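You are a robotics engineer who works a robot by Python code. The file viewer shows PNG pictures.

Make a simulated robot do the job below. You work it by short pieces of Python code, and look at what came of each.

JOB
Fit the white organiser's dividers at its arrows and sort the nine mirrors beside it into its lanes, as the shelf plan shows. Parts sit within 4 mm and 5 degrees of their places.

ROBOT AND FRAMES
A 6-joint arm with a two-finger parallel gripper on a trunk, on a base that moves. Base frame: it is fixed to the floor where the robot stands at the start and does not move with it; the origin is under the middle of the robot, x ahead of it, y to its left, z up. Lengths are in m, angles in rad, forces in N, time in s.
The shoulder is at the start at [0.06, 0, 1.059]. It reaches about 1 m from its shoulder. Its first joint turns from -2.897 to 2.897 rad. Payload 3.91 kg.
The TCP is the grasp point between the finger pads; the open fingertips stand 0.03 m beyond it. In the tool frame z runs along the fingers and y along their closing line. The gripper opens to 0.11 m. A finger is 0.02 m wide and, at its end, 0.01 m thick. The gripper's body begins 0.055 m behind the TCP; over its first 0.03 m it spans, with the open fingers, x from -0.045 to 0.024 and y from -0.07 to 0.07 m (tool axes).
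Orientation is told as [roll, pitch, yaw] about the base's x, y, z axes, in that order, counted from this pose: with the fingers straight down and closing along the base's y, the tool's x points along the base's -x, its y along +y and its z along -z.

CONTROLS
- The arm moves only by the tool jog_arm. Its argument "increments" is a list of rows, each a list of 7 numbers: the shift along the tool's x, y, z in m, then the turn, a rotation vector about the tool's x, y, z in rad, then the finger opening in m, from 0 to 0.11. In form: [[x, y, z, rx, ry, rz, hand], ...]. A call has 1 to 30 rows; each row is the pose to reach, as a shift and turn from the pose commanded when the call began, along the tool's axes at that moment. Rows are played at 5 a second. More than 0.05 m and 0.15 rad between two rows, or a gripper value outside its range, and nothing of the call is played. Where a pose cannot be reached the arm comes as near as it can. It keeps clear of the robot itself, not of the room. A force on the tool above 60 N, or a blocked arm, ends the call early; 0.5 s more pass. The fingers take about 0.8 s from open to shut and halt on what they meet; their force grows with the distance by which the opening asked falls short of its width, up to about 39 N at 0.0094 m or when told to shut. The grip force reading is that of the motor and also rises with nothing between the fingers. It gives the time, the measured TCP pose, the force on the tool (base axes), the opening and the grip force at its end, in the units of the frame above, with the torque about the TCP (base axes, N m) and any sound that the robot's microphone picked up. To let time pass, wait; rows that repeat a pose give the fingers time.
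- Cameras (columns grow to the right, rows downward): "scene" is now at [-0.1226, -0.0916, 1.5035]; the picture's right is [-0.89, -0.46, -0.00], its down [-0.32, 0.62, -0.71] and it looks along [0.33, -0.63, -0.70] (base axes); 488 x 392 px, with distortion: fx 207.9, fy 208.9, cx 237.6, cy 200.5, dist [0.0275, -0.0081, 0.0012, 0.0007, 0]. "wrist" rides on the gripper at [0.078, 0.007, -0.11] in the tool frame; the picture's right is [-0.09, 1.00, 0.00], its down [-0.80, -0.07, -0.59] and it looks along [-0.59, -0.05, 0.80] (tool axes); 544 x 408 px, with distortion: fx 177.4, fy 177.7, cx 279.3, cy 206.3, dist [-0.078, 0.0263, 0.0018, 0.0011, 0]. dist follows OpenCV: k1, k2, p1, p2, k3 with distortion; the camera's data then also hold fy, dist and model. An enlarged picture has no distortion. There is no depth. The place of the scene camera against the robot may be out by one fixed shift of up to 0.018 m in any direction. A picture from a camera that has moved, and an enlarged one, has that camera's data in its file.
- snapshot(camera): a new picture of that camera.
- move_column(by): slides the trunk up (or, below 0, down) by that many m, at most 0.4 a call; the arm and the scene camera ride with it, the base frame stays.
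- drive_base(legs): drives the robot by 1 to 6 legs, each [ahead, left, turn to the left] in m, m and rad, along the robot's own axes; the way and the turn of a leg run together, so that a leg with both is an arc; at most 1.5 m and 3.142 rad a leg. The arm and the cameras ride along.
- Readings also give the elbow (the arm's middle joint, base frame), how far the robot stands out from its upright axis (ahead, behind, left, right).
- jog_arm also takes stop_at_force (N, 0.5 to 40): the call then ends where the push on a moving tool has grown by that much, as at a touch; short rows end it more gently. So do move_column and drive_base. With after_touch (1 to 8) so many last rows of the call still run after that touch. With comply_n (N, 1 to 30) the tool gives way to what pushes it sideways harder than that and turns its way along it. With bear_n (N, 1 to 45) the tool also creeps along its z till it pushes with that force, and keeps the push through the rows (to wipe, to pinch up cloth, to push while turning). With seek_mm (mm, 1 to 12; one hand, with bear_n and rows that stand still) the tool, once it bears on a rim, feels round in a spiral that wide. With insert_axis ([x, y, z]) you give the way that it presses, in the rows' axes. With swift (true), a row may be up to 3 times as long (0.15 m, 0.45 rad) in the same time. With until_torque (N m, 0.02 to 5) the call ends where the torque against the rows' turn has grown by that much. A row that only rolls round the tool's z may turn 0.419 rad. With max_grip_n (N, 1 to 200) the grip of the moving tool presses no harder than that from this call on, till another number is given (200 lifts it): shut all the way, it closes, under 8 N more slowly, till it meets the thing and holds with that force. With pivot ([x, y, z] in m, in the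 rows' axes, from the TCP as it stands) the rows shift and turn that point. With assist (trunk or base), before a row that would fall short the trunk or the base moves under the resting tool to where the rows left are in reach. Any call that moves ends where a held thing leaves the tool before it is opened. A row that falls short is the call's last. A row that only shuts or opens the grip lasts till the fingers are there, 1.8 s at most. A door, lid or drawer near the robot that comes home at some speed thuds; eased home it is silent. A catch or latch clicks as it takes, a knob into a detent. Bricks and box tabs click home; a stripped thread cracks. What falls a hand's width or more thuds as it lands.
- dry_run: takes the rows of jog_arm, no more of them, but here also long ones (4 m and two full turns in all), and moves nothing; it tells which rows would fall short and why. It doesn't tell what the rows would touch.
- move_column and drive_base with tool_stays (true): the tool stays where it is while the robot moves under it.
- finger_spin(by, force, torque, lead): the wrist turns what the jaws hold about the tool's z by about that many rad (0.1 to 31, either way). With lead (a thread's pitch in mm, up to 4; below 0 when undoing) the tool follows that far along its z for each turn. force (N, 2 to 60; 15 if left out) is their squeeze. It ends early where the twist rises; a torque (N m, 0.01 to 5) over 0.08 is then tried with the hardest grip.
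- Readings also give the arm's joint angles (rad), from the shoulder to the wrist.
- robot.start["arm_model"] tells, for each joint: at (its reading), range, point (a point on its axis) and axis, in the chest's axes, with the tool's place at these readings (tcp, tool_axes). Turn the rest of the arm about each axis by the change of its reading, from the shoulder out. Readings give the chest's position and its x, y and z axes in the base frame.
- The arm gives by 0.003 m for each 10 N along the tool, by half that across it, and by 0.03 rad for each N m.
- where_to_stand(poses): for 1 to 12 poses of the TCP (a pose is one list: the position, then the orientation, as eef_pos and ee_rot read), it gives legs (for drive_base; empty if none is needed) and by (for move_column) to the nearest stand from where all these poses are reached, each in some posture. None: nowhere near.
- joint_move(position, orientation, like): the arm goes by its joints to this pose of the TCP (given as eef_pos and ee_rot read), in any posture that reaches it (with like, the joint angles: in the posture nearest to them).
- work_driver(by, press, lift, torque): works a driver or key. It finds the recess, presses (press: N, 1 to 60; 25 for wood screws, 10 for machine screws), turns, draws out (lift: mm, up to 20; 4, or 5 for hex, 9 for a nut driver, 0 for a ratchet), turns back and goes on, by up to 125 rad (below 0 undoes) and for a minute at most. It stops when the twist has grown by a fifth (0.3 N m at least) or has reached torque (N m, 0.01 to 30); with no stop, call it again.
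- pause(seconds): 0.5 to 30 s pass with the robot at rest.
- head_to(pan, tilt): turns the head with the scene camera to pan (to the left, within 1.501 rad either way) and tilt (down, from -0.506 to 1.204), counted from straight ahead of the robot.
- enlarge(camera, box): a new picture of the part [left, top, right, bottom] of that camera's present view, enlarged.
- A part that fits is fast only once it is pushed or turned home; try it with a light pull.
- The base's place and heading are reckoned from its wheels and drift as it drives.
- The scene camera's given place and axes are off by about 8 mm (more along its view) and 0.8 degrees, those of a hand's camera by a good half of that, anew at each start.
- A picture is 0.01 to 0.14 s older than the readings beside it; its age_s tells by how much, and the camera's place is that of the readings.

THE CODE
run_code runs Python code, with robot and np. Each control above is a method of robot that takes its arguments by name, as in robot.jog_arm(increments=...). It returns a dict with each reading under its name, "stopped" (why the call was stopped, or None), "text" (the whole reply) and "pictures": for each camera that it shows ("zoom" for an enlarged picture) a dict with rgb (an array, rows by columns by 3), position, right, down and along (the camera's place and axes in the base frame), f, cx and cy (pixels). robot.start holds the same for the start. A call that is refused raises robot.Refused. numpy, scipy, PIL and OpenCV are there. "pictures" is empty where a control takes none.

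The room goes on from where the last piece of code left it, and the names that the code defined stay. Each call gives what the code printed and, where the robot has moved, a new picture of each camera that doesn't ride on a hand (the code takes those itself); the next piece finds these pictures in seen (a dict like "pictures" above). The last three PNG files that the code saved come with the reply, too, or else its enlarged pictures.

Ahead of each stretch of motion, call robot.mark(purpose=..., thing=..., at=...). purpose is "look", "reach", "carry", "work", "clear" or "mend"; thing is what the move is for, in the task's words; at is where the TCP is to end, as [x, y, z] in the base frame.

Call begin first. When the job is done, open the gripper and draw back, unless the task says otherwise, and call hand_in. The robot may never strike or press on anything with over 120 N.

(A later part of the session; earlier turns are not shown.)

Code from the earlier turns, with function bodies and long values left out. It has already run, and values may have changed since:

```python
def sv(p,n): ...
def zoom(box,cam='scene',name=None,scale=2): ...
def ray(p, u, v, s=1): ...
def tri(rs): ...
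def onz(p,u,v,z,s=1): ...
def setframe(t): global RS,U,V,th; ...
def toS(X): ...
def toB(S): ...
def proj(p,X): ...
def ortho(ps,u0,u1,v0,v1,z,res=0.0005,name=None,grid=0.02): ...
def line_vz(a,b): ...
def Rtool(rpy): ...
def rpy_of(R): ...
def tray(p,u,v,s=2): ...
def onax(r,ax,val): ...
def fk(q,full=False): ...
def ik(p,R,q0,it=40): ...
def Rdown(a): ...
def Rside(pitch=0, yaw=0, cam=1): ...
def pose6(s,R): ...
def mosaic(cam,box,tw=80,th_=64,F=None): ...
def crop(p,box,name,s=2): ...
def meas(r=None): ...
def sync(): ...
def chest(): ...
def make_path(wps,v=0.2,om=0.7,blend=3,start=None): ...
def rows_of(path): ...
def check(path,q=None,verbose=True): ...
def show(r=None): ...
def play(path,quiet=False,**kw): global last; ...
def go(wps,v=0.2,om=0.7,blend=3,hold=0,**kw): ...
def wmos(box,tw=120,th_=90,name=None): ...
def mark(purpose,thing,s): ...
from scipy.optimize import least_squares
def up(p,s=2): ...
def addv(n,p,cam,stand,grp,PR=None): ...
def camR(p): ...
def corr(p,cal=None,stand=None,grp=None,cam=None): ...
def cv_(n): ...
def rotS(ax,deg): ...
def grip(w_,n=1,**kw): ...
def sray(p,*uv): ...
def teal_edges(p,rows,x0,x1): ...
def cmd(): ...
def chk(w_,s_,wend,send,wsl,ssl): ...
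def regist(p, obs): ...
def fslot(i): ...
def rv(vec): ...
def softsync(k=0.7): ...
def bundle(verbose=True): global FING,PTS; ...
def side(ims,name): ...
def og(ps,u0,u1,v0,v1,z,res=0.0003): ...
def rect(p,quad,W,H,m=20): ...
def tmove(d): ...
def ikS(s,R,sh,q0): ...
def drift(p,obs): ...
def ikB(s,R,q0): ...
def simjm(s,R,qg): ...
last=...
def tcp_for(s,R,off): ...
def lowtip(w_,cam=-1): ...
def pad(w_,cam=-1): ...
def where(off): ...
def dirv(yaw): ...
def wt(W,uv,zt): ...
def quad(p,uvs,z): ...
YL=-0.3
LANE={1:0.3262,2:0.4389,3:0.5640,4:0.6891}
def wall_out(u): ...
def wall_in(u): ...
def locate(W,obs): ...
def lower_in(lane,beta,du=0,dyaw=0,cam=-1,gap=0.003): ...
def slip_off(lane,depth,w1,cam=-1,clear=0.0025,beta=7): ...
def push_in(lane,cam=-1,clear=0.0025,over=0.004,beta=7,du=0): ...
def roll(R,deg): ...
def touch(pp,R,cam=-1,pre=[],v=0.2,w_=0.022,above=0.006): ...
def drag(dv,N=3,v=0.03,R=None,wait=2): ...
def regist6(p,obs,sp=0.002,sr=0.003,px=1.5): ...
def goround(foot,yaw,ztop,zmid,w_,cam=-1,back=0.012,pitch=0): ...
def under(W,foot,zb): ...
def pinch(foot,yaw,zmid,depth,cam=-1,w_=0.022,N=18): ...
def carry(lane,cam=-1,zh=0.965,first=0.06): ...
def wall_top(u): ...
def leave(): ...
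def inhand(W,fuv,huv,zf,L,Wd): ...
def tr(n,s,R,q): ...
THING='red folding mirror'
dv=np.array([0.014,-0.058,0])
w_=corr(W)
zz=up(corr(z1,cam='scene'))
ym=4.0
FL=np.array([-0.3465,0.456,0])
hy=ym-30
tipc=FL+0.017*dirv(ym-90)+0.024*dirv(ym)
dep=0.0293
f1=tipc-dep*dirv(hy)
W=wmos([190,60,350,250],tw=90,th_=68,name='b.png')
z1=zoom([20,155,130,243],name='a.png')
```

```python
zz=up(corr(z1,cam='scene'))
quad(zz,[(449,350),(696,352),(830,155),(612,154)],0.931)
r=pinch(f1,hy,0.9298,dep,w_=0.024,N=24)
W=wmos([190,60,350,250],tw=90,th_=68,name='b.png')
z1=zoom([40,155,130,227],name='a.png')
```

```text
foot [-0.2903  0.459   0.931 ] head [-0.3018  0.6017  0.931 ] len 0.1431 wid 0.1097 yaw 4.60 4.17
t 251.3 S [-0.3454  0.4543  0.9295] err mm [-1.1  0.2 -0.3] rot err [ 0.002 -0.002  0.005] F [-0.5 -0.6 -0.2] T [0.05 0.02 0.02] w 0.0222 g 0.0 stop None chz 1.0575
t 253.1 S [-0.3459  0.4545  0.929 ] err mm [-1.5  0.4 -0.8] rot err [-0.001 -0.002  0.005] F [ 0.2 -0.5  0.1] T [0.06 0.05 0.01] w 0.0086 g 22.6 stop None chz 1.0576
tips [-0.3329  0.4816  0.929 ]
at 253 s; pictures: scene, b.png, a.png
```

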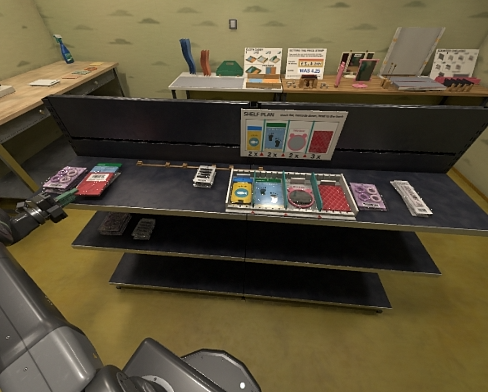

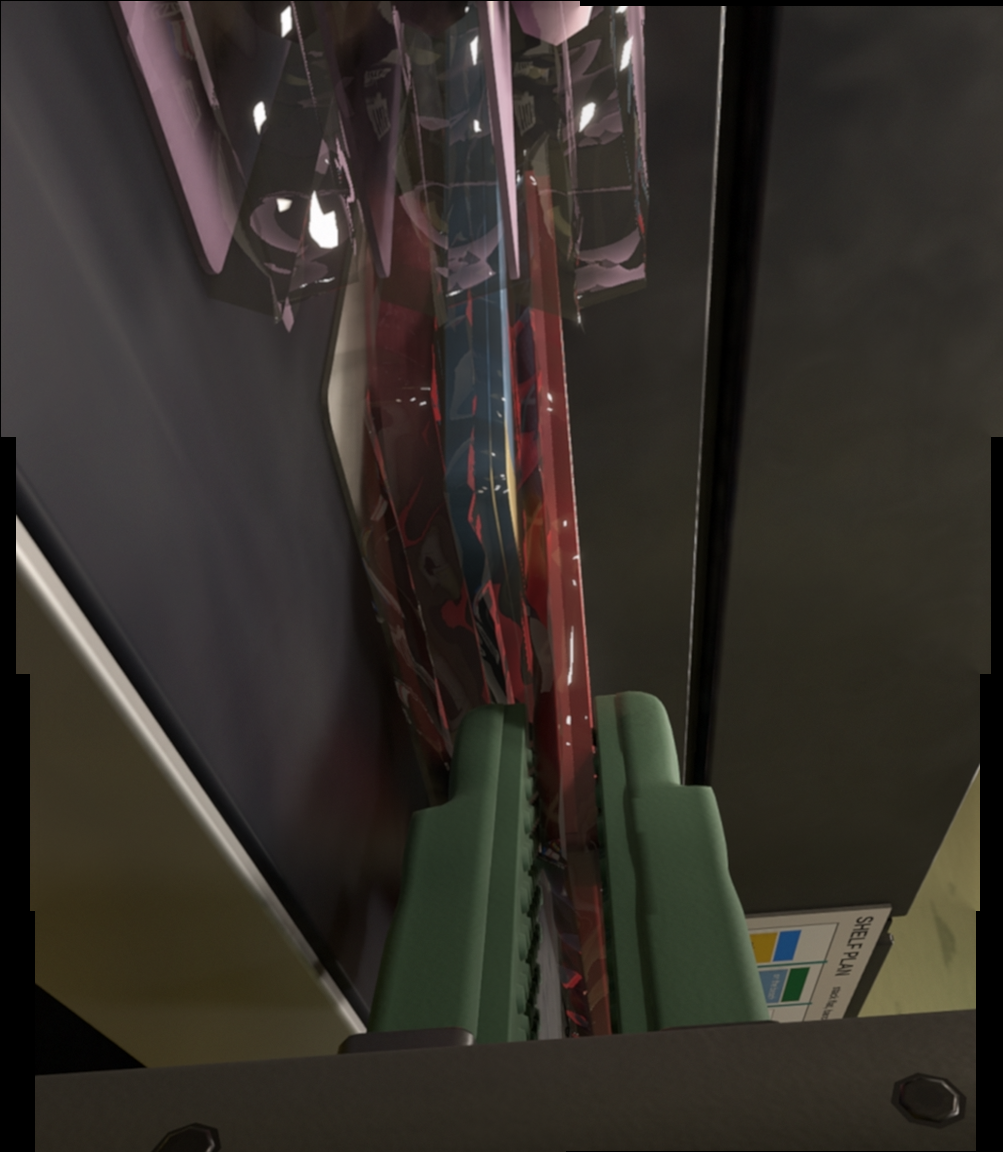

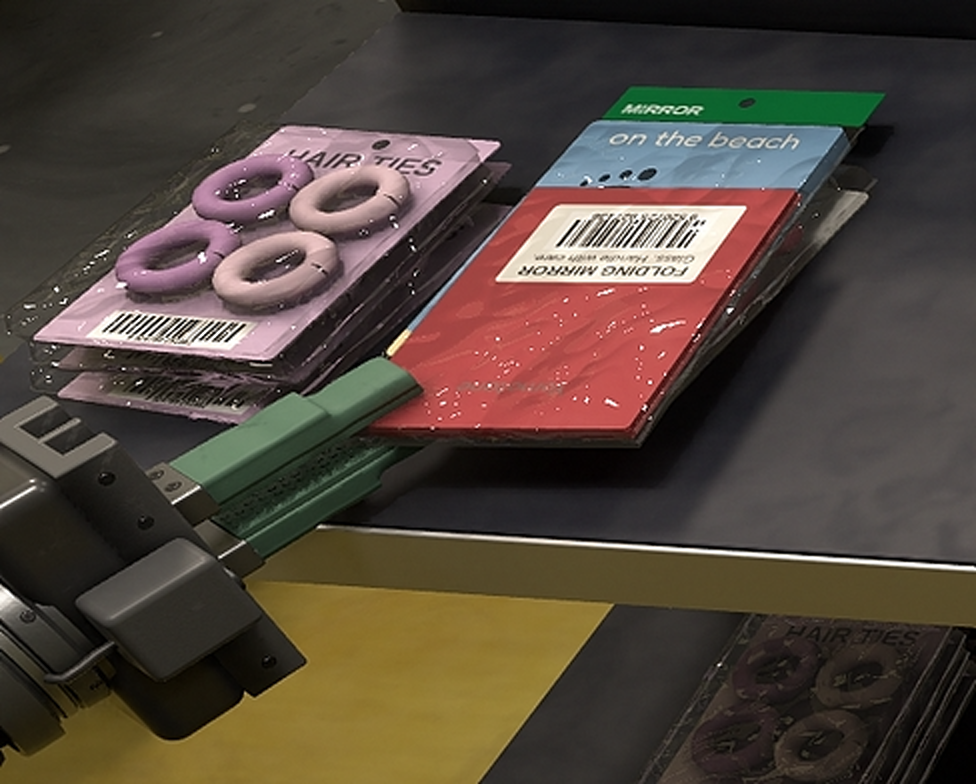

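```python
zz=up(corr(z1,cam='scene'))
P3=np.array([toS(onz(zz,*uv,0.931)) for uv in [(632,430),(797,190),(531,188)]]);print(P3.round(4))
p_,R_=meas()
FLm=np.array([-0.346,0.4555,0.929]);ym=4.2
CORN=np.array([R_.T@(toB(FLm+a*dirv(ym-90)+b*dirv(ym))-p_) for a,b in [(0,0),(0.109,0),(0.109,0.144),(0,0.144)]]);CORN[:,1]=0;print(CORN.round(4))
Rset=Rside(0,-60,1)
Tset=tcp_for([0.05,0.400,0.9048],Rset,CORN[0]);print(Tset,[ (Tset+toS(Rset@c)).round(4) for c in CORN],'finger corner',Tset+toS(Rset@np.array([-0.01,0,0.03])),'box',Tset+toS(Rset@np.array([-0.045,0,-0.055])))
softsync(0.5);c0=cmd()
def Rr(a): return roll(Rside(0,-26-34*a/180,-1),-a)
wps=[(c0+[0.004,-0.006,0.035],None,0,0.1),([-0.29,0.42,1.01],Rr(12),0),([-0.21,0.41,1.035],Rr(55),0),([-0.12,0.405,1.035],Rr(100),0),([-0.03,0.40,1.01],Rr(145),0),(Tset+[-0.01,-0.002,0.06],Rset,0),(Tset+[0,0,0.022],Rset,0,0.09)]
path=make_path(wps,v=0.2,om=0.68);check(path)
for p,R,w in path:
    C_=np.array([toS(p+R@c) for c in CORN]);i=C_[:,2].argmin();print(toS(p).round(3),'low',C_[i].round(3),'cam',toS(p+R@np.array([0.1,0,-0.09])).round(3))
print(robot.dry_run(increments=rows_of(path[::2]+[path[-1]]))['text'])
```

```text
[[-0.2366  0.4627  0.931 ]
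 [-0.2481  0.6052  0.931 ]
 [-0.357   0.5976  0.931 ]]
[[ 0.0005  0.      0.0008]
 [-0.094   0.      0.0552]
 [-0.0222  0.      0.18  ]
 [ 0.0723  0.      0.1257]]
[0.049  0.4    0.9048] [array([0.05  , 0.4   , 0.9048]), array([0.0498, 0.509 , 0.9048]), array([0.1938, 0.5093, 0.9048]), array([0.194 , 0.4003, 0.9048])] finger corner [0.07   0.4237 0.9048] box [-0.0211  0.4115  0.9048]
rows 30 ik err 0.0001 max dq [0.02 0.09 0.   0.13 0.01 0.02 0.12] 
 qmin [ 0.19  1.01  0.    0.46  1.52 -1.63 -2.31] qmax [ 0.59  1.45  0.    1.29  1.63 -1.44  0.35] qend [ 0.59  1.16  0.    1.28  1.62 -1.61 -2.28]
[-0.344  0.453  0.936] low [-0.355  0.598  0.936] cam [-0.474  0.416  0.936]
[-0.342  0.45   0.953] low [-0.352  0.595  0.953] cam [-0.471  0.413  0.953]
[-0.329  0.442  0.974] low [-0.338  0.586  0.97 ] cam [-0.458  0.406  0.969]
[-0.304  0.428  0.997] low [-0.309  0.572  0.986] cam [-0.433  0.394  0.982]
[-0.284  0.42   1.011] low [-0.284  0.563  0.991] cam [-0.411  0.387  0.985]
[-0.269  0.417  1.017] low [-0.263  0.559  0.987] cam [-0.394  0.386  0.978]
[-0.255  0.416  1.021] low [-0.242  0.555  0.982] cam [-0.376  0.384  0.971]
[-0.241  0.414  1.025] low [-0.22   0.55   0.979] cam [-0.357  0.381  0.965]
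[-0.227  0.412  1.03 ] low [-0.198  0.544  0.977] cam [-0.337  0.377  0.959]
[-0.213  0.411  1.033] low [-0.175  0.538  0.975] cam [-0.315  0.373  0.954]
[-0.199  0.409  1.035] low [-0.151  0.53   0.971] cam [-0.293  0.367  0.948]
[-0.184  0.409  1.035] low [-0.127  0.523  0.966] cam [-0.27   0.361  0.943]
[-0.169  0.408  1.035] low [-0.102  0.515  0.963] cam [-0.247  0.354  0.94 ]
[-0.154  0.407  1.035] low [-0.078  0.506  0.962] cam [-0.224  0.347  0.937]
[-0.139  0.406  1.035] low [-0.053  0.497  0.961] cam [-0.201  0.339  0.936]
[-0.124  0.405  1.035] low [-0.029  0.488  0.962] cam [-0.178  0.331  0.936]
[-0.109  0.404  1.032] low [-0.006  0.478  0.961] cam [-0.156  0.322  0.936]
[-0.094  0.404  1.028] low [0.016 0.468 0.96 ] cam [-0.135  0.313  0.937]
[-0.079  0.403  1.024] low [0.038 0.458 0.959] cam [-0.115  0.305  0.939]
[-0.064  0.402  1.02 ] low [0.06  0.448 0.961] cam [-0.095  0.296  0.942]
[-0.049  0.401  1.015] low [0.081 0.439 0.963] cam [-0.076  0.289  0.946]
[-0.035  0.4    1.011] low [0.1   0.43  0.966] cam [-0.059  0.282  0.951]
[-0.02   0.4    1.003] low [0.119 0.422 0.967] cam [-0.042  0.277  0.954]
[-0.005  0.399  0.994] low [0.136 0.415 0.965] cam [-0.028  0.272  0.956]
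[0.01  0.399 0.984] low [0.153 0.408 0.964] cam [-0.014  0.269  0.959]
[0.024 0.398 0.974] low [0.169 0.403 0.964] cam [-0.001  0.267  0.962]
[0.037 0.398 0.963] low [0.182 0.399 0.961] cam [0.01  0.267 0.961]
[0.044 0.399 0.948] low [0.045 0.399 0.948] cam [0.016 0.267 0.948]
[0.047 0.4   0.933] low [0.048 0.4   0.933] cam [0.02  0.268 0.933]
[0.049 0.4   0.927] low [0.05  0.4   0.927] cam [0.021 0.268 0.927]
every row is in reach
at 253 s; pictures: scene
```

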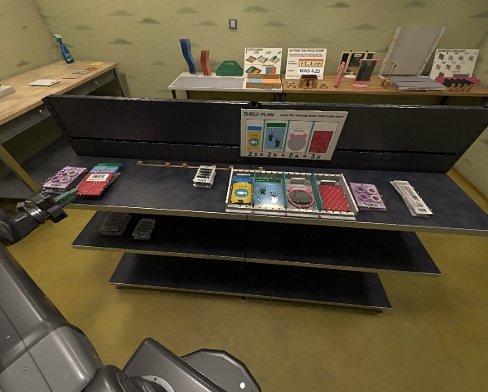

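```python
mark('carry',THING,Tset)
r=play(path)
W=wmos([190,60,350,250],tw=90,th_=68,name='b.png')
z1=zoom([130,165,230,245],name='a.png')
print([where(c).round(4) for c in CORN],where([-0.01,0,0.03]))
```

```text
t 259.6 S [0.049  0.3996 0.9258] err mm [-0.  -0.4 -1. ] rot err [ 0.003 -0.001  0.   ] F [-0.4  0.5 -1.1] T [-0.05  0.07 -0.01] w 0.0086 g 22.9 stop None chz 1.0577
[array([0.05  , 0.3996, 0.9258]), array([0.0497, 0.5086, 0.9261]), array([0.1937, 0.5089, 0.9262]), array([0.194 , 0.3999, 0.9259])] [0.07   0.4233 0.9259]
at 260 s; pictures: scene, b.png, a.png
```

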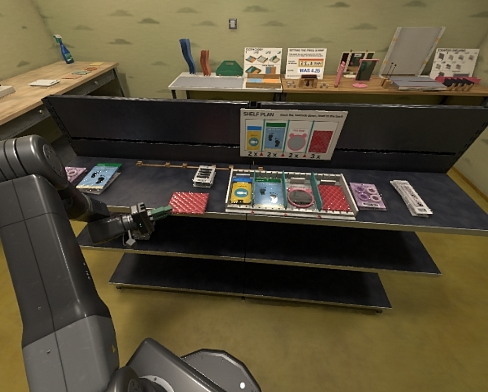

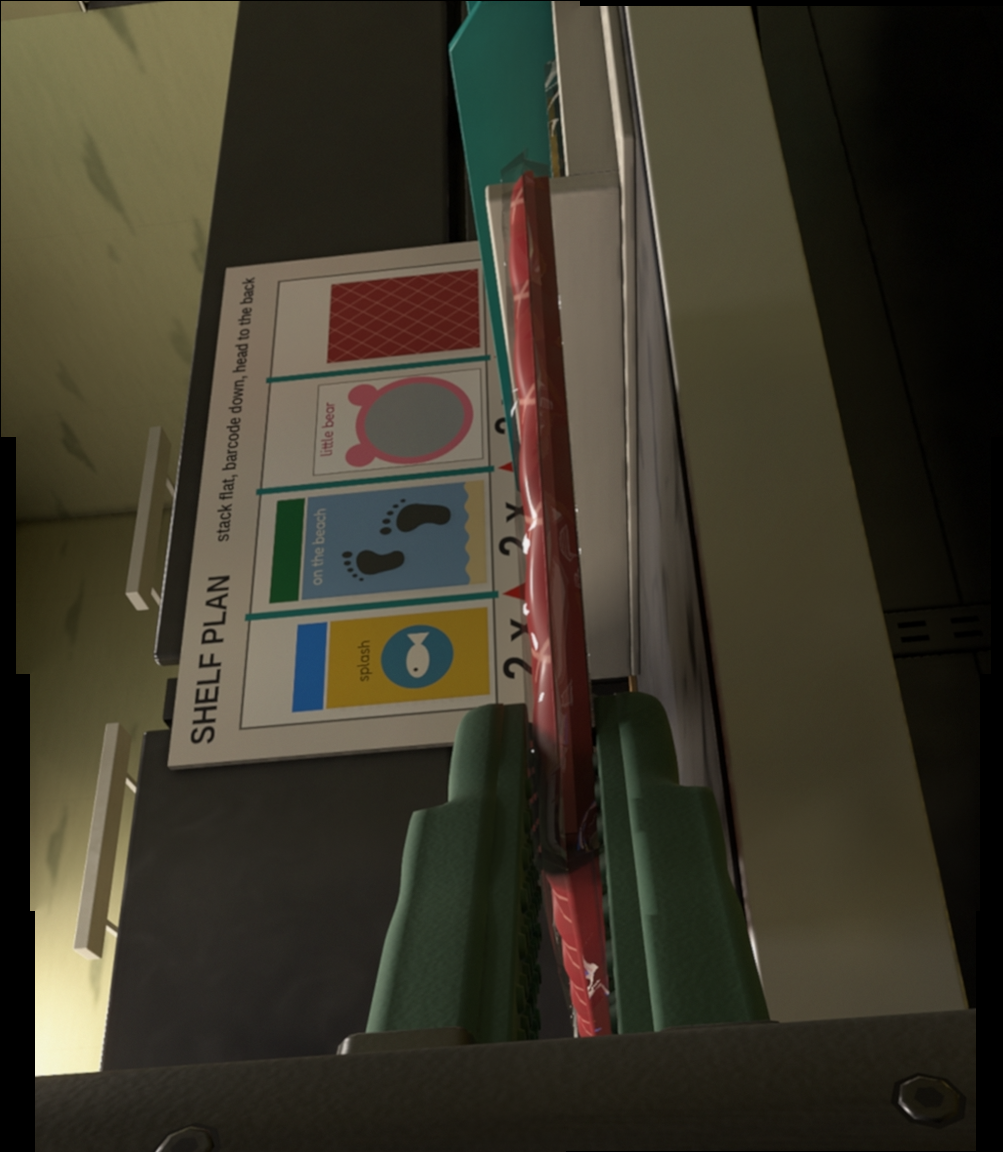

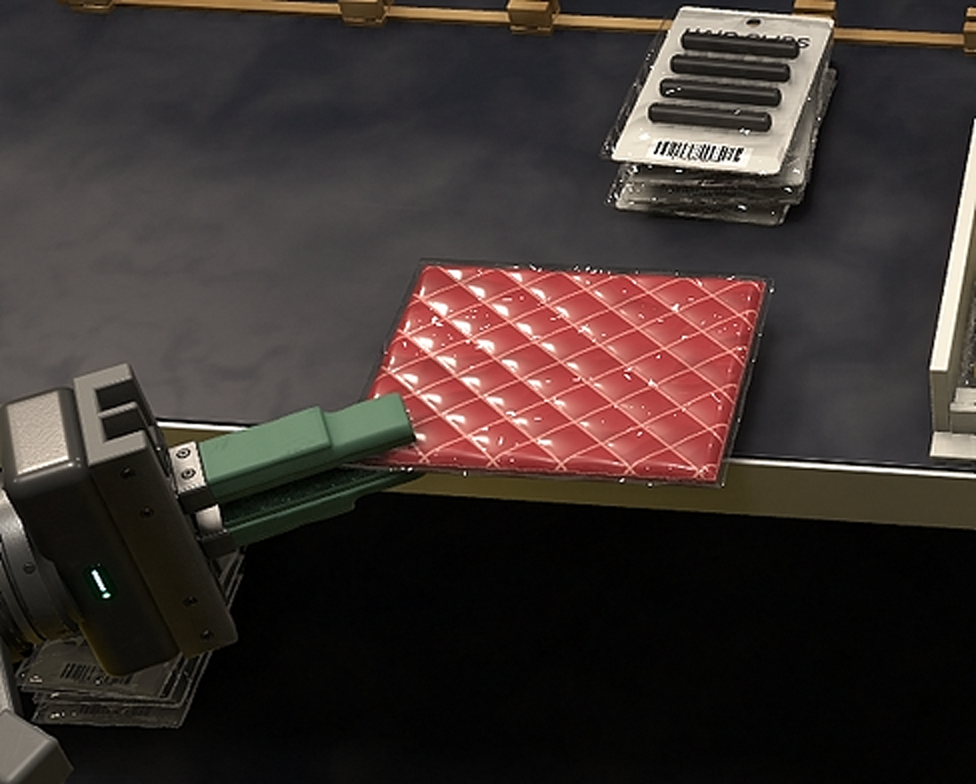

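```python
zz=up(corr(z1,cam='scene'))
print(np.array([toS(onz(zz,*uv,0.926)) for uv in [(719,473),(766,282),(422,264)]]).round(4))
print('shelf edge',[toS(onz(zz,*uv,0.9005)).round(4) for uv in [(170,420),(760,459),(920,467)]])
softsync(0.8)
r=go([(Tset+[0,0,-0.002],Rset,0)],v=0.02,blend=1,stop_at_force=2.0)
print([where(c).round(4) for c in CORN])
W=wmos([190,60,350,250],tw=90,th_=68,name='b.png')
z1=zoom([130,165,230,245],name='a.png')
```

```text
[[0.1968 0.4029 0.926 ]
 [0.1953 0.5082 0.926 ]
 [0.0506 0.5075 0.926 ]]
shelf edge [array([-0.0366,  0.4352,  0.9005]), array([0.204 , 0.4336, 0.9005]), array([0.2676, 0.4345, 0.9005])]
t 261.8 S [0.0484 0.4002 0.9048] err mm [0. 0. 0.] rot err [0. 0. 0.] F [ 0.3 -0.  -0.2] T [0.03 0.07 0.  ] w 0.0086 g 23.1 stop stopped in row 7: the force on the tool changed by as much as was asked; the commanded pose now lies on the row's line, as far along as the tool got chz 1.0576
[array([0.0493, 0.4002, 0.9048]), array([0.0491, 0.5092, 0.9051]), array([0.1931, 0.5095, 0.9052]), array([0.1933, 0.4005, 0.9049])]
at 262 s; pictures: scene, b.png, a.png
```

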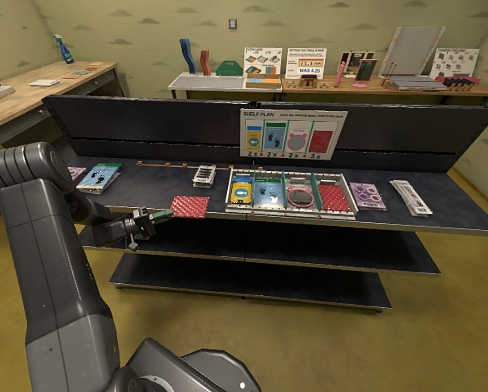

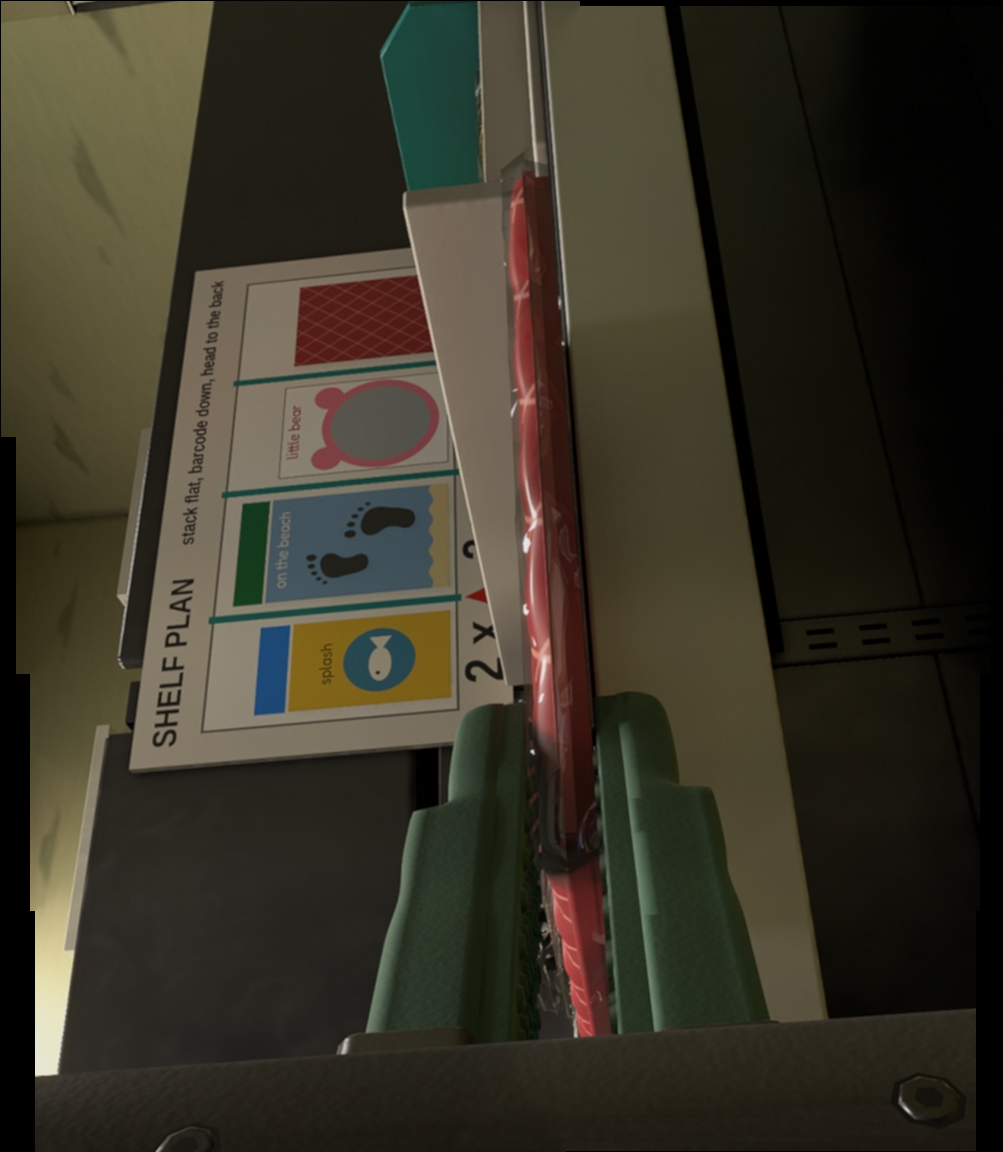

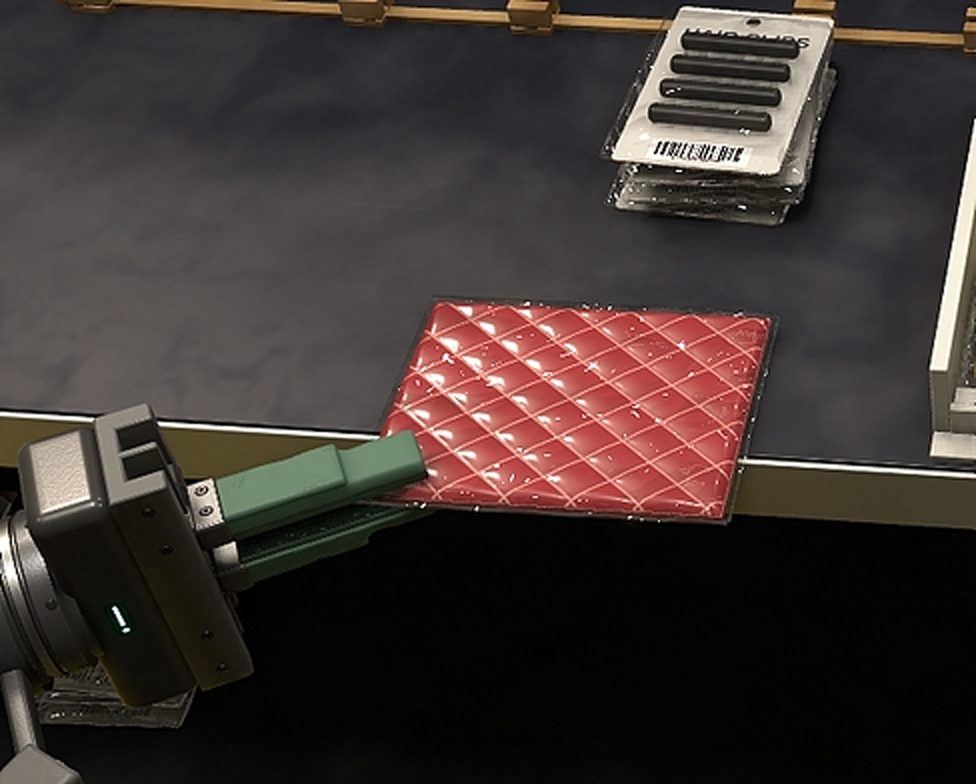

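```python
zz=up(corr(z1,cam='scene'))
print(np.array([toS(onz(zz,*uv,0.905)) for uv in [(723,512),(770,321),(434,302)]]).round(4))
C2=np.array([0.1955,0.4015,0]);tipc=C2+[-0.0205,0.0184,0];dep=0.0275;hy=45;f2=tipc-dep*dirv(hy);R2=Rside(0,hy,1)
mark('clear',THING,[0.05,0.365,0.905])
grip(0.025,max_grip_n=200)
T2=tcp_for(f2-0.010*dirv(hy)+[0,0,0.9052],R2,[0,0,0.03])
mark('reach',THING,tcp_for(tipc+[0,0,0.9052],R2,[0,0,0.03]))
path=make_path([(cmd()+[0.0,-0.034,0.0004],Rside(0,-56,1),0.025,0.07),([0.125,0.345,0.9052],Rside(0,-8,1),0.025),(T2,R2,0.025)],v=0.15,om=0.68);check(path)
print(robot.dry_run(increments=rows_of(path))['text'])
r=play(path)
print(where([0,0,0.03]))
W=wmos([190,60,350,250],tw=90,th_=68,name='b.png')
z1=zoom([150,175,250,255],name='a.png')
```

```text
[[0.1962 0.4015 0.905 ]
 [0.1952 0.5067 0.905 ]
 [0.0514 0.5067 0.905 ]]
t 262.7 S [0.0491 0.4008 0.9053] err mm [0.8 0.5 0.5] rot err [-0.001  0.002  0.   ] F [-0.3  0.3  0.3] T [-0.01 -0.01  0.  ] w 0.0246 g 0.0 stop None chz 1.0577
rows 17 ik err 0.0001 max dq [0.16 0.02 0.   0.11 0.3  0.08 0.11] 
 qmin [ 0.54  1.14  0.    1.25 -1.25 -1.75 -2.24] qmax [ 1.64  1.22  0.    2.1   1.62 -1.46 -1.52] qend [ 1.64  1.19  0.    1.9  -1.25 -1.56 -1.52]
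every row is in reach
t 267.2 S [0.2241 0.3732 0.9059] err mm [1.3 1.  0.7] rot err [-0.008  0.004  0.002] F [0.5 0.4 0.7] T [-0.01  0.04  0.  ] w 0.0246 g 0.1 stop None chz 1.0574
[0.2028 0.3944 0.9058]
at 267 s; pictures: scene, b.png, a.png
```

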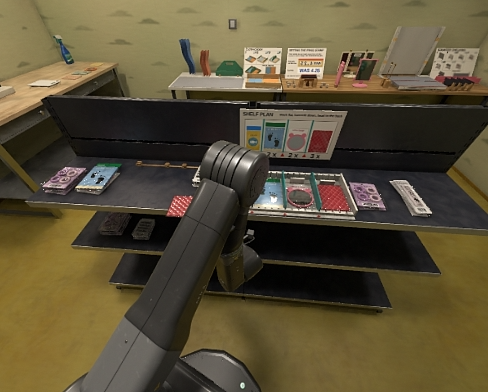

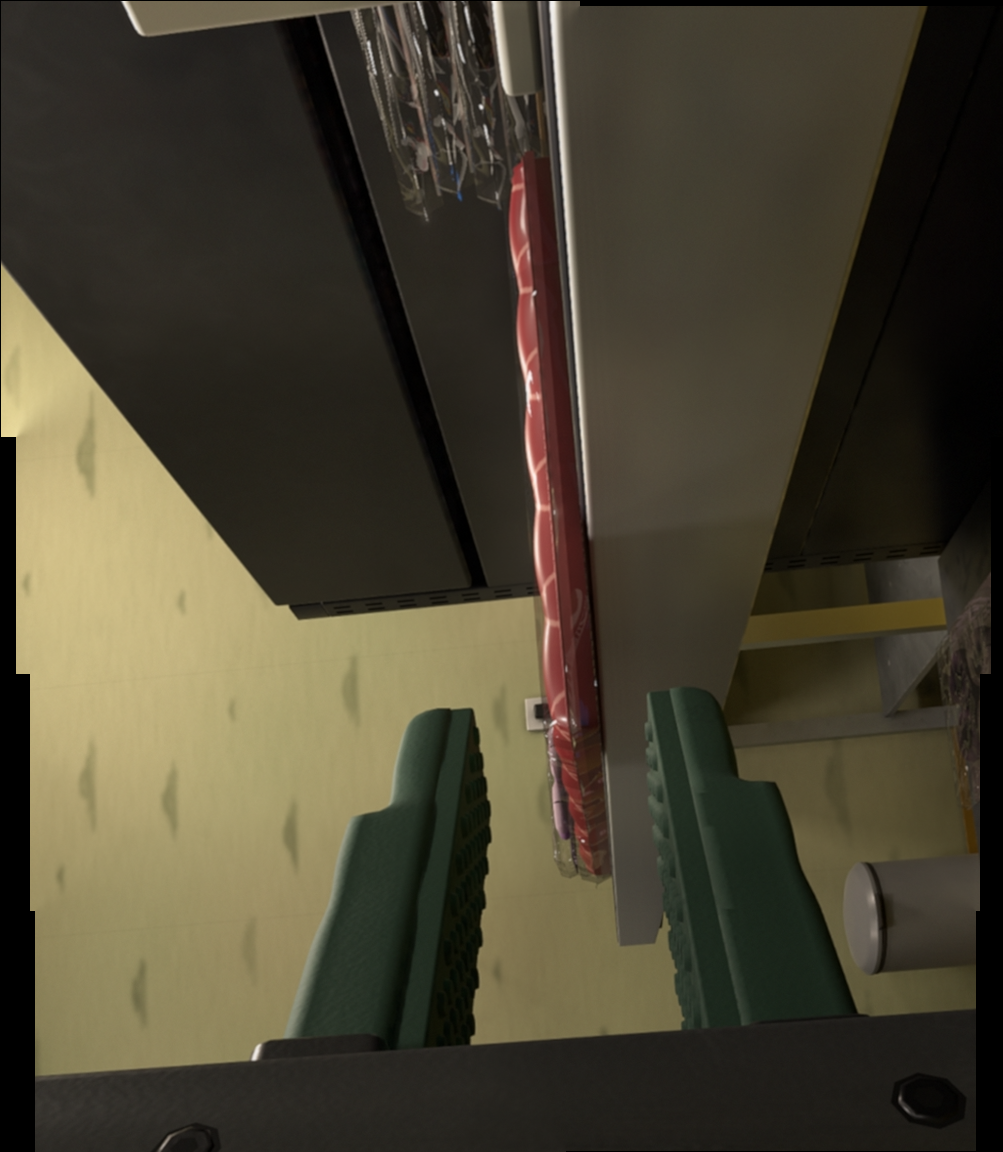

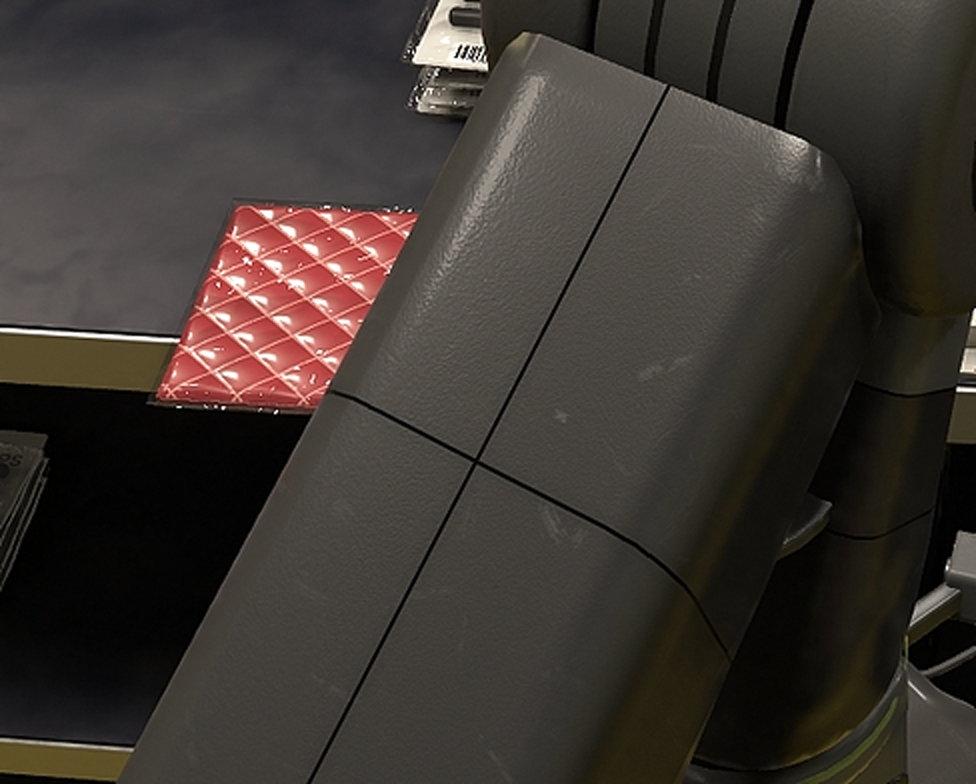

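```python
zz=up(corr(z1,cam='scene'))
print(np.array([toS(onz(zz,*uv,0.905)) for uv in [(157,399),(238,205)]]).round(4))
r=pinch(f2,hy,0.905,dep,cam=1,w_=0.025,N=24)
W=wmos([190,60,350,250],tw=90,th_=68,name='b.png')
z1=zoom([150,175,250,255],name='a.png')
```

```text
[[0.0533 0.398  0.905 ]
 [0.0523 0.5073 0.905 ]]
t 269.4 S [0.1953 0.3967 0.9044] err mm [-0.9 -2.  -0.6] rot err [ 0.004 -0.002  0.002] F [ 0.6 -0.2  1. ] T [ 0.01 -0.    0.04] w 0.0246 g 0.1 stop None chz 1.0575
t 270.8 S [0.1951 0.3973 0.9041] err mm [-1.1 -1.4 -0.9] rot err [ 0.     0.002 -0.001] F [0.2 0.2 0.1] T [-0.03 -0.05  0.03] w 0.0086 g 28.0 stop None chz 1.0574
tips [0.1739 0.4185 0.9041]
at 271 s; pictures: scene, b.png, a.png
```

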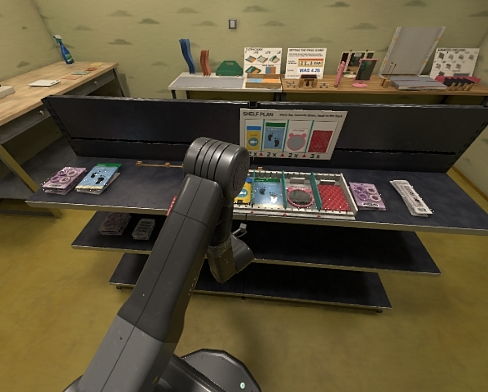

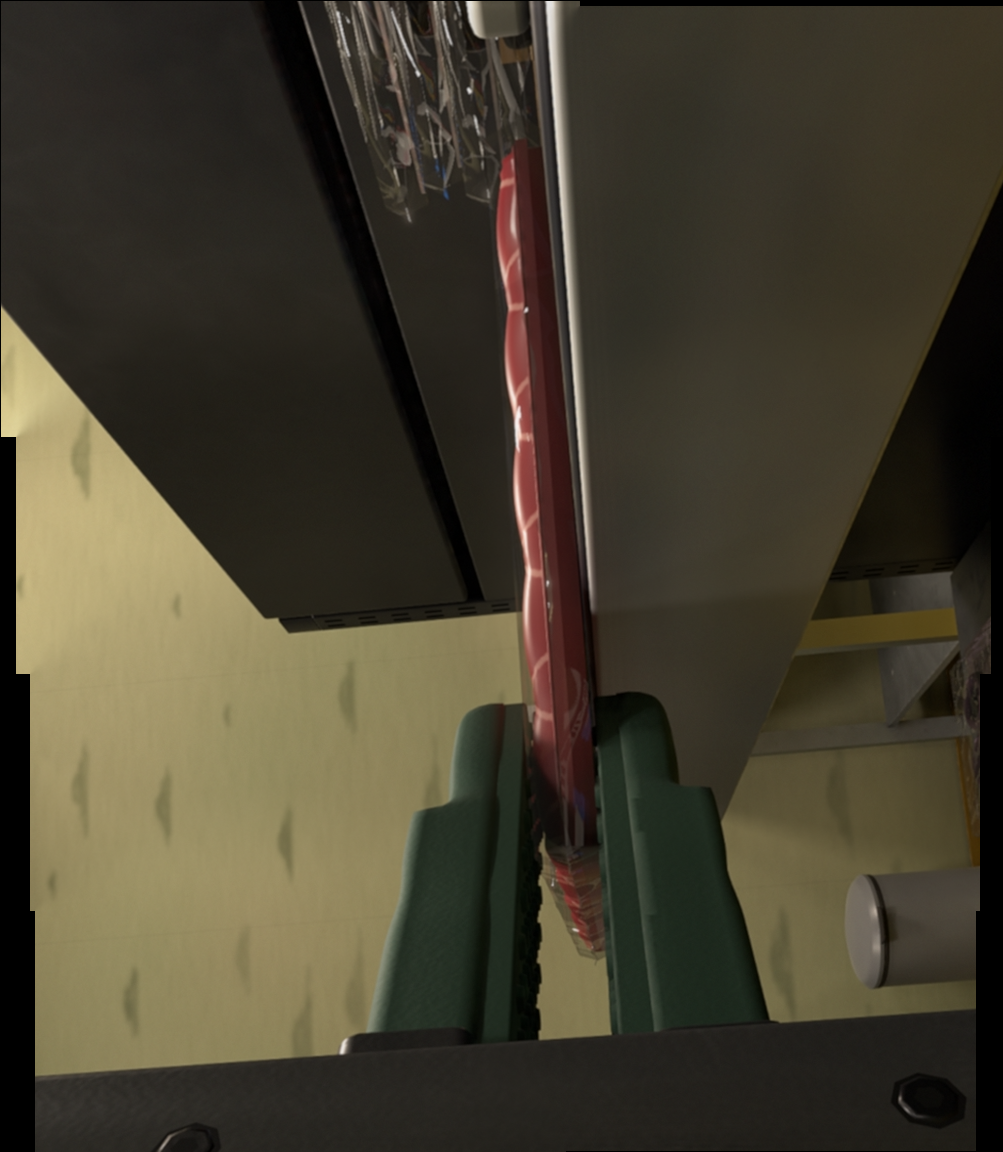

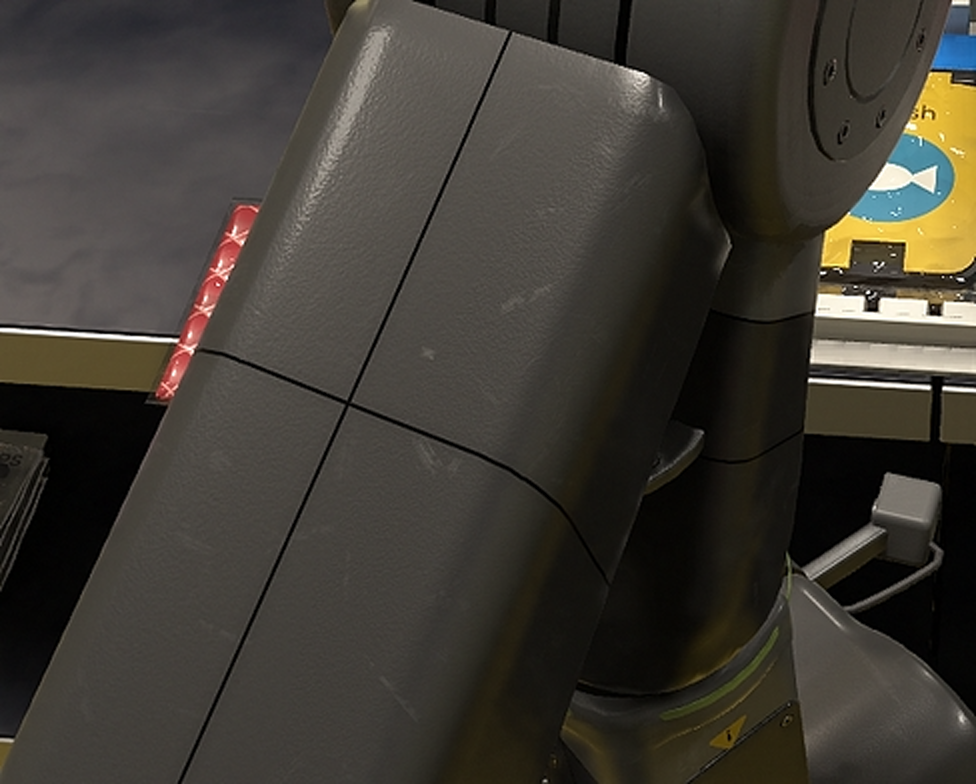

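```python
p_,R_=meas();fc=np.array([0.1963,0.454,0.9041]);ym=90.4
FOOT=R_.T@(toB(fc)-p_);FOOT[1]=0
CORN=np.array([R_.T@(toB(fc+a*dirv(ym-90)+b*dirv(ym))-p_) for a,b in [(-0.0545,0),(0.0545,0),(0.0545,0.144),(-0.0545,0.144)]]);CORN[:,1]=0
zt=toS(R_[:,2]);rel=np.degrees(np.arctan2(-zt[0],zt[1]))-ym;print(rel,FOOT)
R4=Rside(0,YL+rel,1);u=LANE[4]
T4=tcp_for([u,0.4165,0.9255],R4,FOOT);print(T4,'finger corner',T4+toS(R4@np.array([-0.01,0,0.03])),'wall',wall_out(u),wall_in(u),wall_top(u),'box',T4+toS(R4@np.array([-0.045,0,-0.055])))
softsync(0.5);c0=cmd()
mark('carry',THING,T4)
path=make_path([(c0+[0.002,-0.002,0.055],None,0,0.11),([0.30,0.405,0.985],Rside(0,22,1),0),([T4[0]-0.03,0.414,0.985],Rside(0,-42,1),0),([T4[0],T4[1],0.965],R4,0,0.1)],v=0.2,om=0.68)
check(path);t=robot.dry_run(increments=rows_of(path))['text'];print(t);assert 'every row' in t
r=play(path)
print([where(c).round(4) for c in CORN])
W=wmos([190,60,350,250],tw=90,th_=68,name='b.png')
z1=zoom([295,160,365,216],name='a.png')
```

```text
-45.47317114389614 [0.0409 0.     0.0393]
[0.6324 0.4184 0.9255] finger corner [0.6469 0.4465 0.9255] wall 0.4490545 0.4608545 0.91856185 box [0.5616 0.4123 0.9255]
rows 17 ik err 0.0001 max dq [0.02 0.05 0.   0.09 0.14 0.07 0.08] 
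 qmin [ 1.54  0.98  0.    1.42 -1.15 -1.54 -1.75] qmax [ 1.72  1.19  0.    1.95  0.31 -0.97 -1.42] qend [ 1.72  1.1   0.    1.42  0.31 -0.97 -1.75]
every row is in reach
t 274.7 S [0.6346 0.4177 0.9644] err mm [ 2.2 -0.7 -0.6] rot err [ 0.004  0.001 -0.004] F [ 0.9  0.9 -1.2] T [-0.09  0.05 -0.01] w 0.0086 g 28.2 stop None chz 1.0575
[array([0.6368, 0.4161, 0.9644]), array([0.7458, 0.4151, 0.9643]), array([0.7471, 0.5591, 0.9649]), array([0.6381, 0.5601, 0.965 ])]
at 275 s; pictures: scene, b.png, a.png
```

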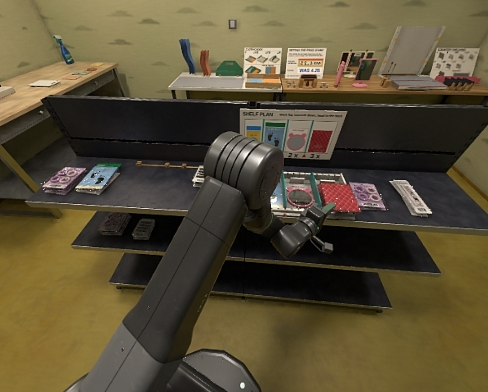

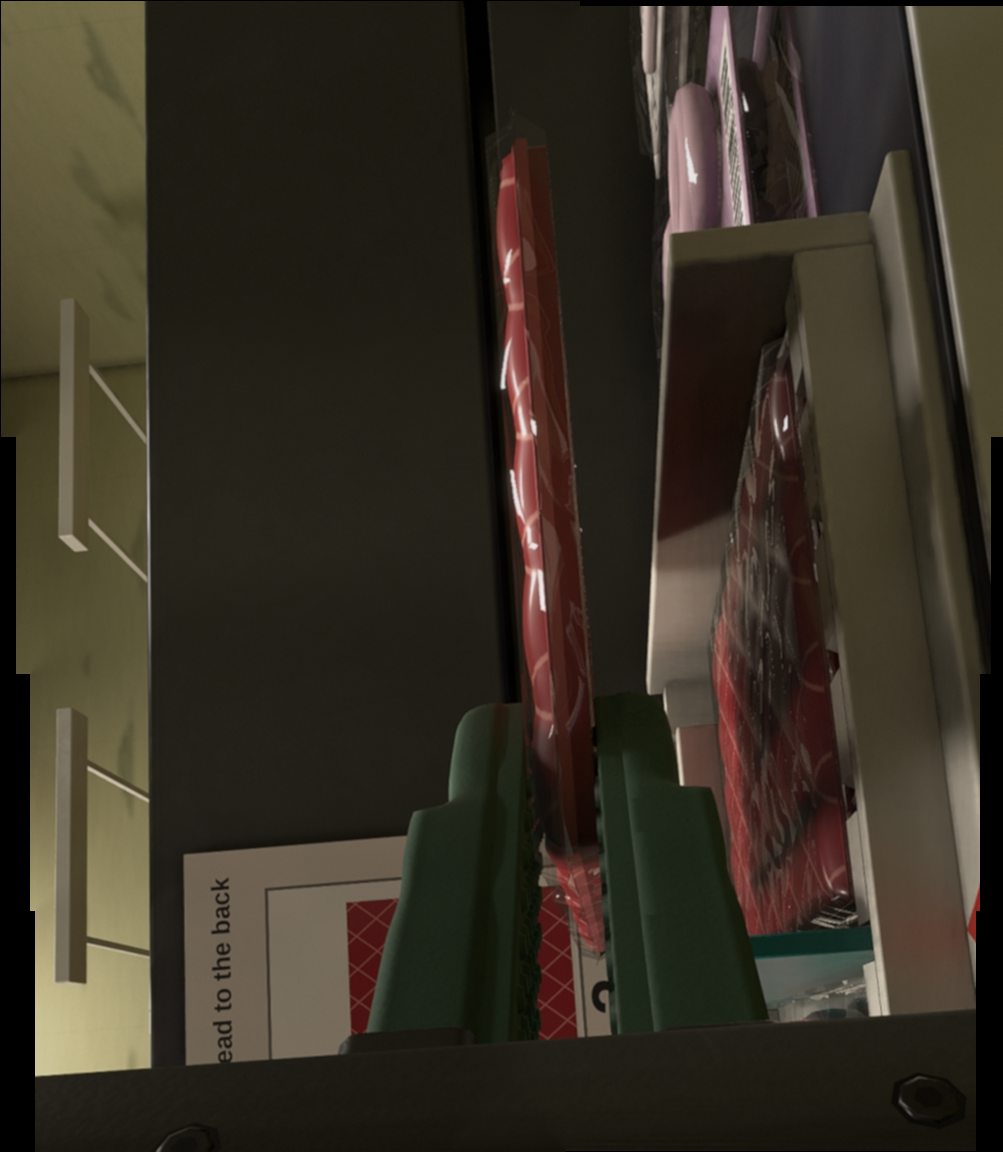

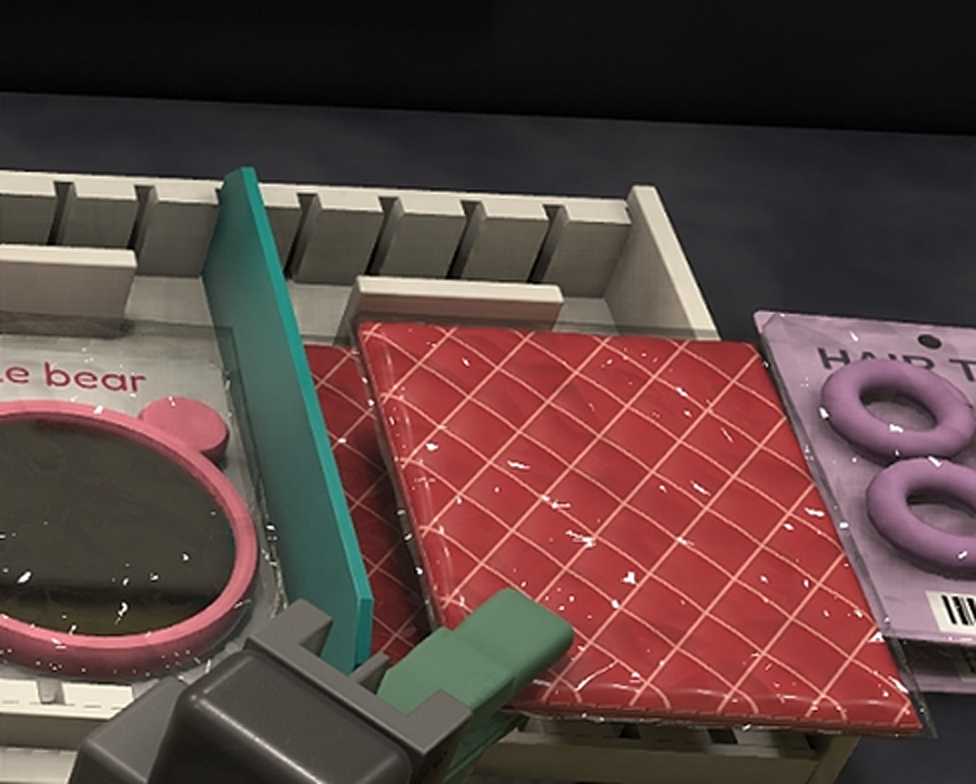

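```python
zz=up(corr(z1,cam='scene'))
for z_ in (0.9625,0.9645):
    print(z_,np.array([toS(onz(zz,*uv,z_)) for uv in [(358,325),(436,612),(755,346),(919,722)]]).round(4))
for n in ['div3 TL','s4TFL','rwall TFO','rwall TFI','lip FR','s3TFR','a3R','dtop','dend']:
    print(n,toS(PTS[n]).round(4),proj(zz,PTS[n]).round(0),proj(corr(W),PTS[n]).round(0))
```

```text
0.9625 [[0.641  0.5649 0.9625]
 [0.6384 0.4511 0.9625]
 [0.7498 0.5643 0.9625]
 [0.7484 0.4218 0.9625]]
0.9645 [[0.6399 0.5624 0.9645]
 [0.6374 0.449  0.9645]
 [0.7484 0.5618 0.9645]
 [0.747  0.4199 0.9645]]
div3 TL [0.2413 0.7098 0.9544] [-981.   -2.] [ 727. 2133.]
s4TFL [0.6594 0.6163 0.9339] [360. 291.] [695. 903.]
rwall TFO [0.7558 0.4488 0.9401] [878. 704.] [669. 238.]
rwall TFI [0.75   0.4489 0.9403] [855. 703.] [671. 266.]
lip FR [0.7553 0.437  0.9049] [837. 828.] [880. 161.]
s3TFR [0.5941 0.6239 0.9334] [137. 266.] [ 713. 1105.]
a3R [0.6346 0.4377 0.9038] [367. 801.] [984. 861.]
dtop [0.3751 0.4694 1.0095] [-585.  373.] [ 404. 2747.]
dend [0.375  0.4575 0.9982] [-589.  437.] [ 469. 2898.]
at 275 s; pictures: none, as the robot has not moved
```

```python
w_=corr(W)
obs=[((-0.0545,0),(570,846)),((0.0545,0),(523,139)),((-0.0545,0.144),(598,953))]
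def res(x):
    o=[]
    for (a,b),uv in obs:
        P=toB(np.array([x[0],x[1],0.9644])+a*dirv(x[2]-90)+b*dirv(x[2]));o.append(proj(w_,P)[1]-uv[1])
    return o
s=least_squares(res,[0.691,0.416,0],x_scale=[0.001,0.001,0.5]);print(s.x,s.fun)
print([proj(w_,toB(where(c))).round(0) for c in CORN])
print([proj(zz,toB(where(c))).round(0) for c in CORN],'finger tip top',[proj(zz,toB(where([x,-0.0143,0.03]))).round(0) for x in (-0.01,0.01)])
z2=zoom([315,195,345,219],name='a.png');z3=zoom([340,195,370,219],name='b.png')
```

```text
[ 0.692   0.4171 -0.6579] [ 0.  0. -0.]
[array([571., 848.]), array([521., 134.]), array([572., 580.]), array([599., 956.])]
[array([462., 708.]), array([920., 737.]), array([754., 351.]), array([354., 329.])] finger tip top [array([504., 584.]), array([575., 629.])]
at 275 s; pictures: a.png, b.png
```

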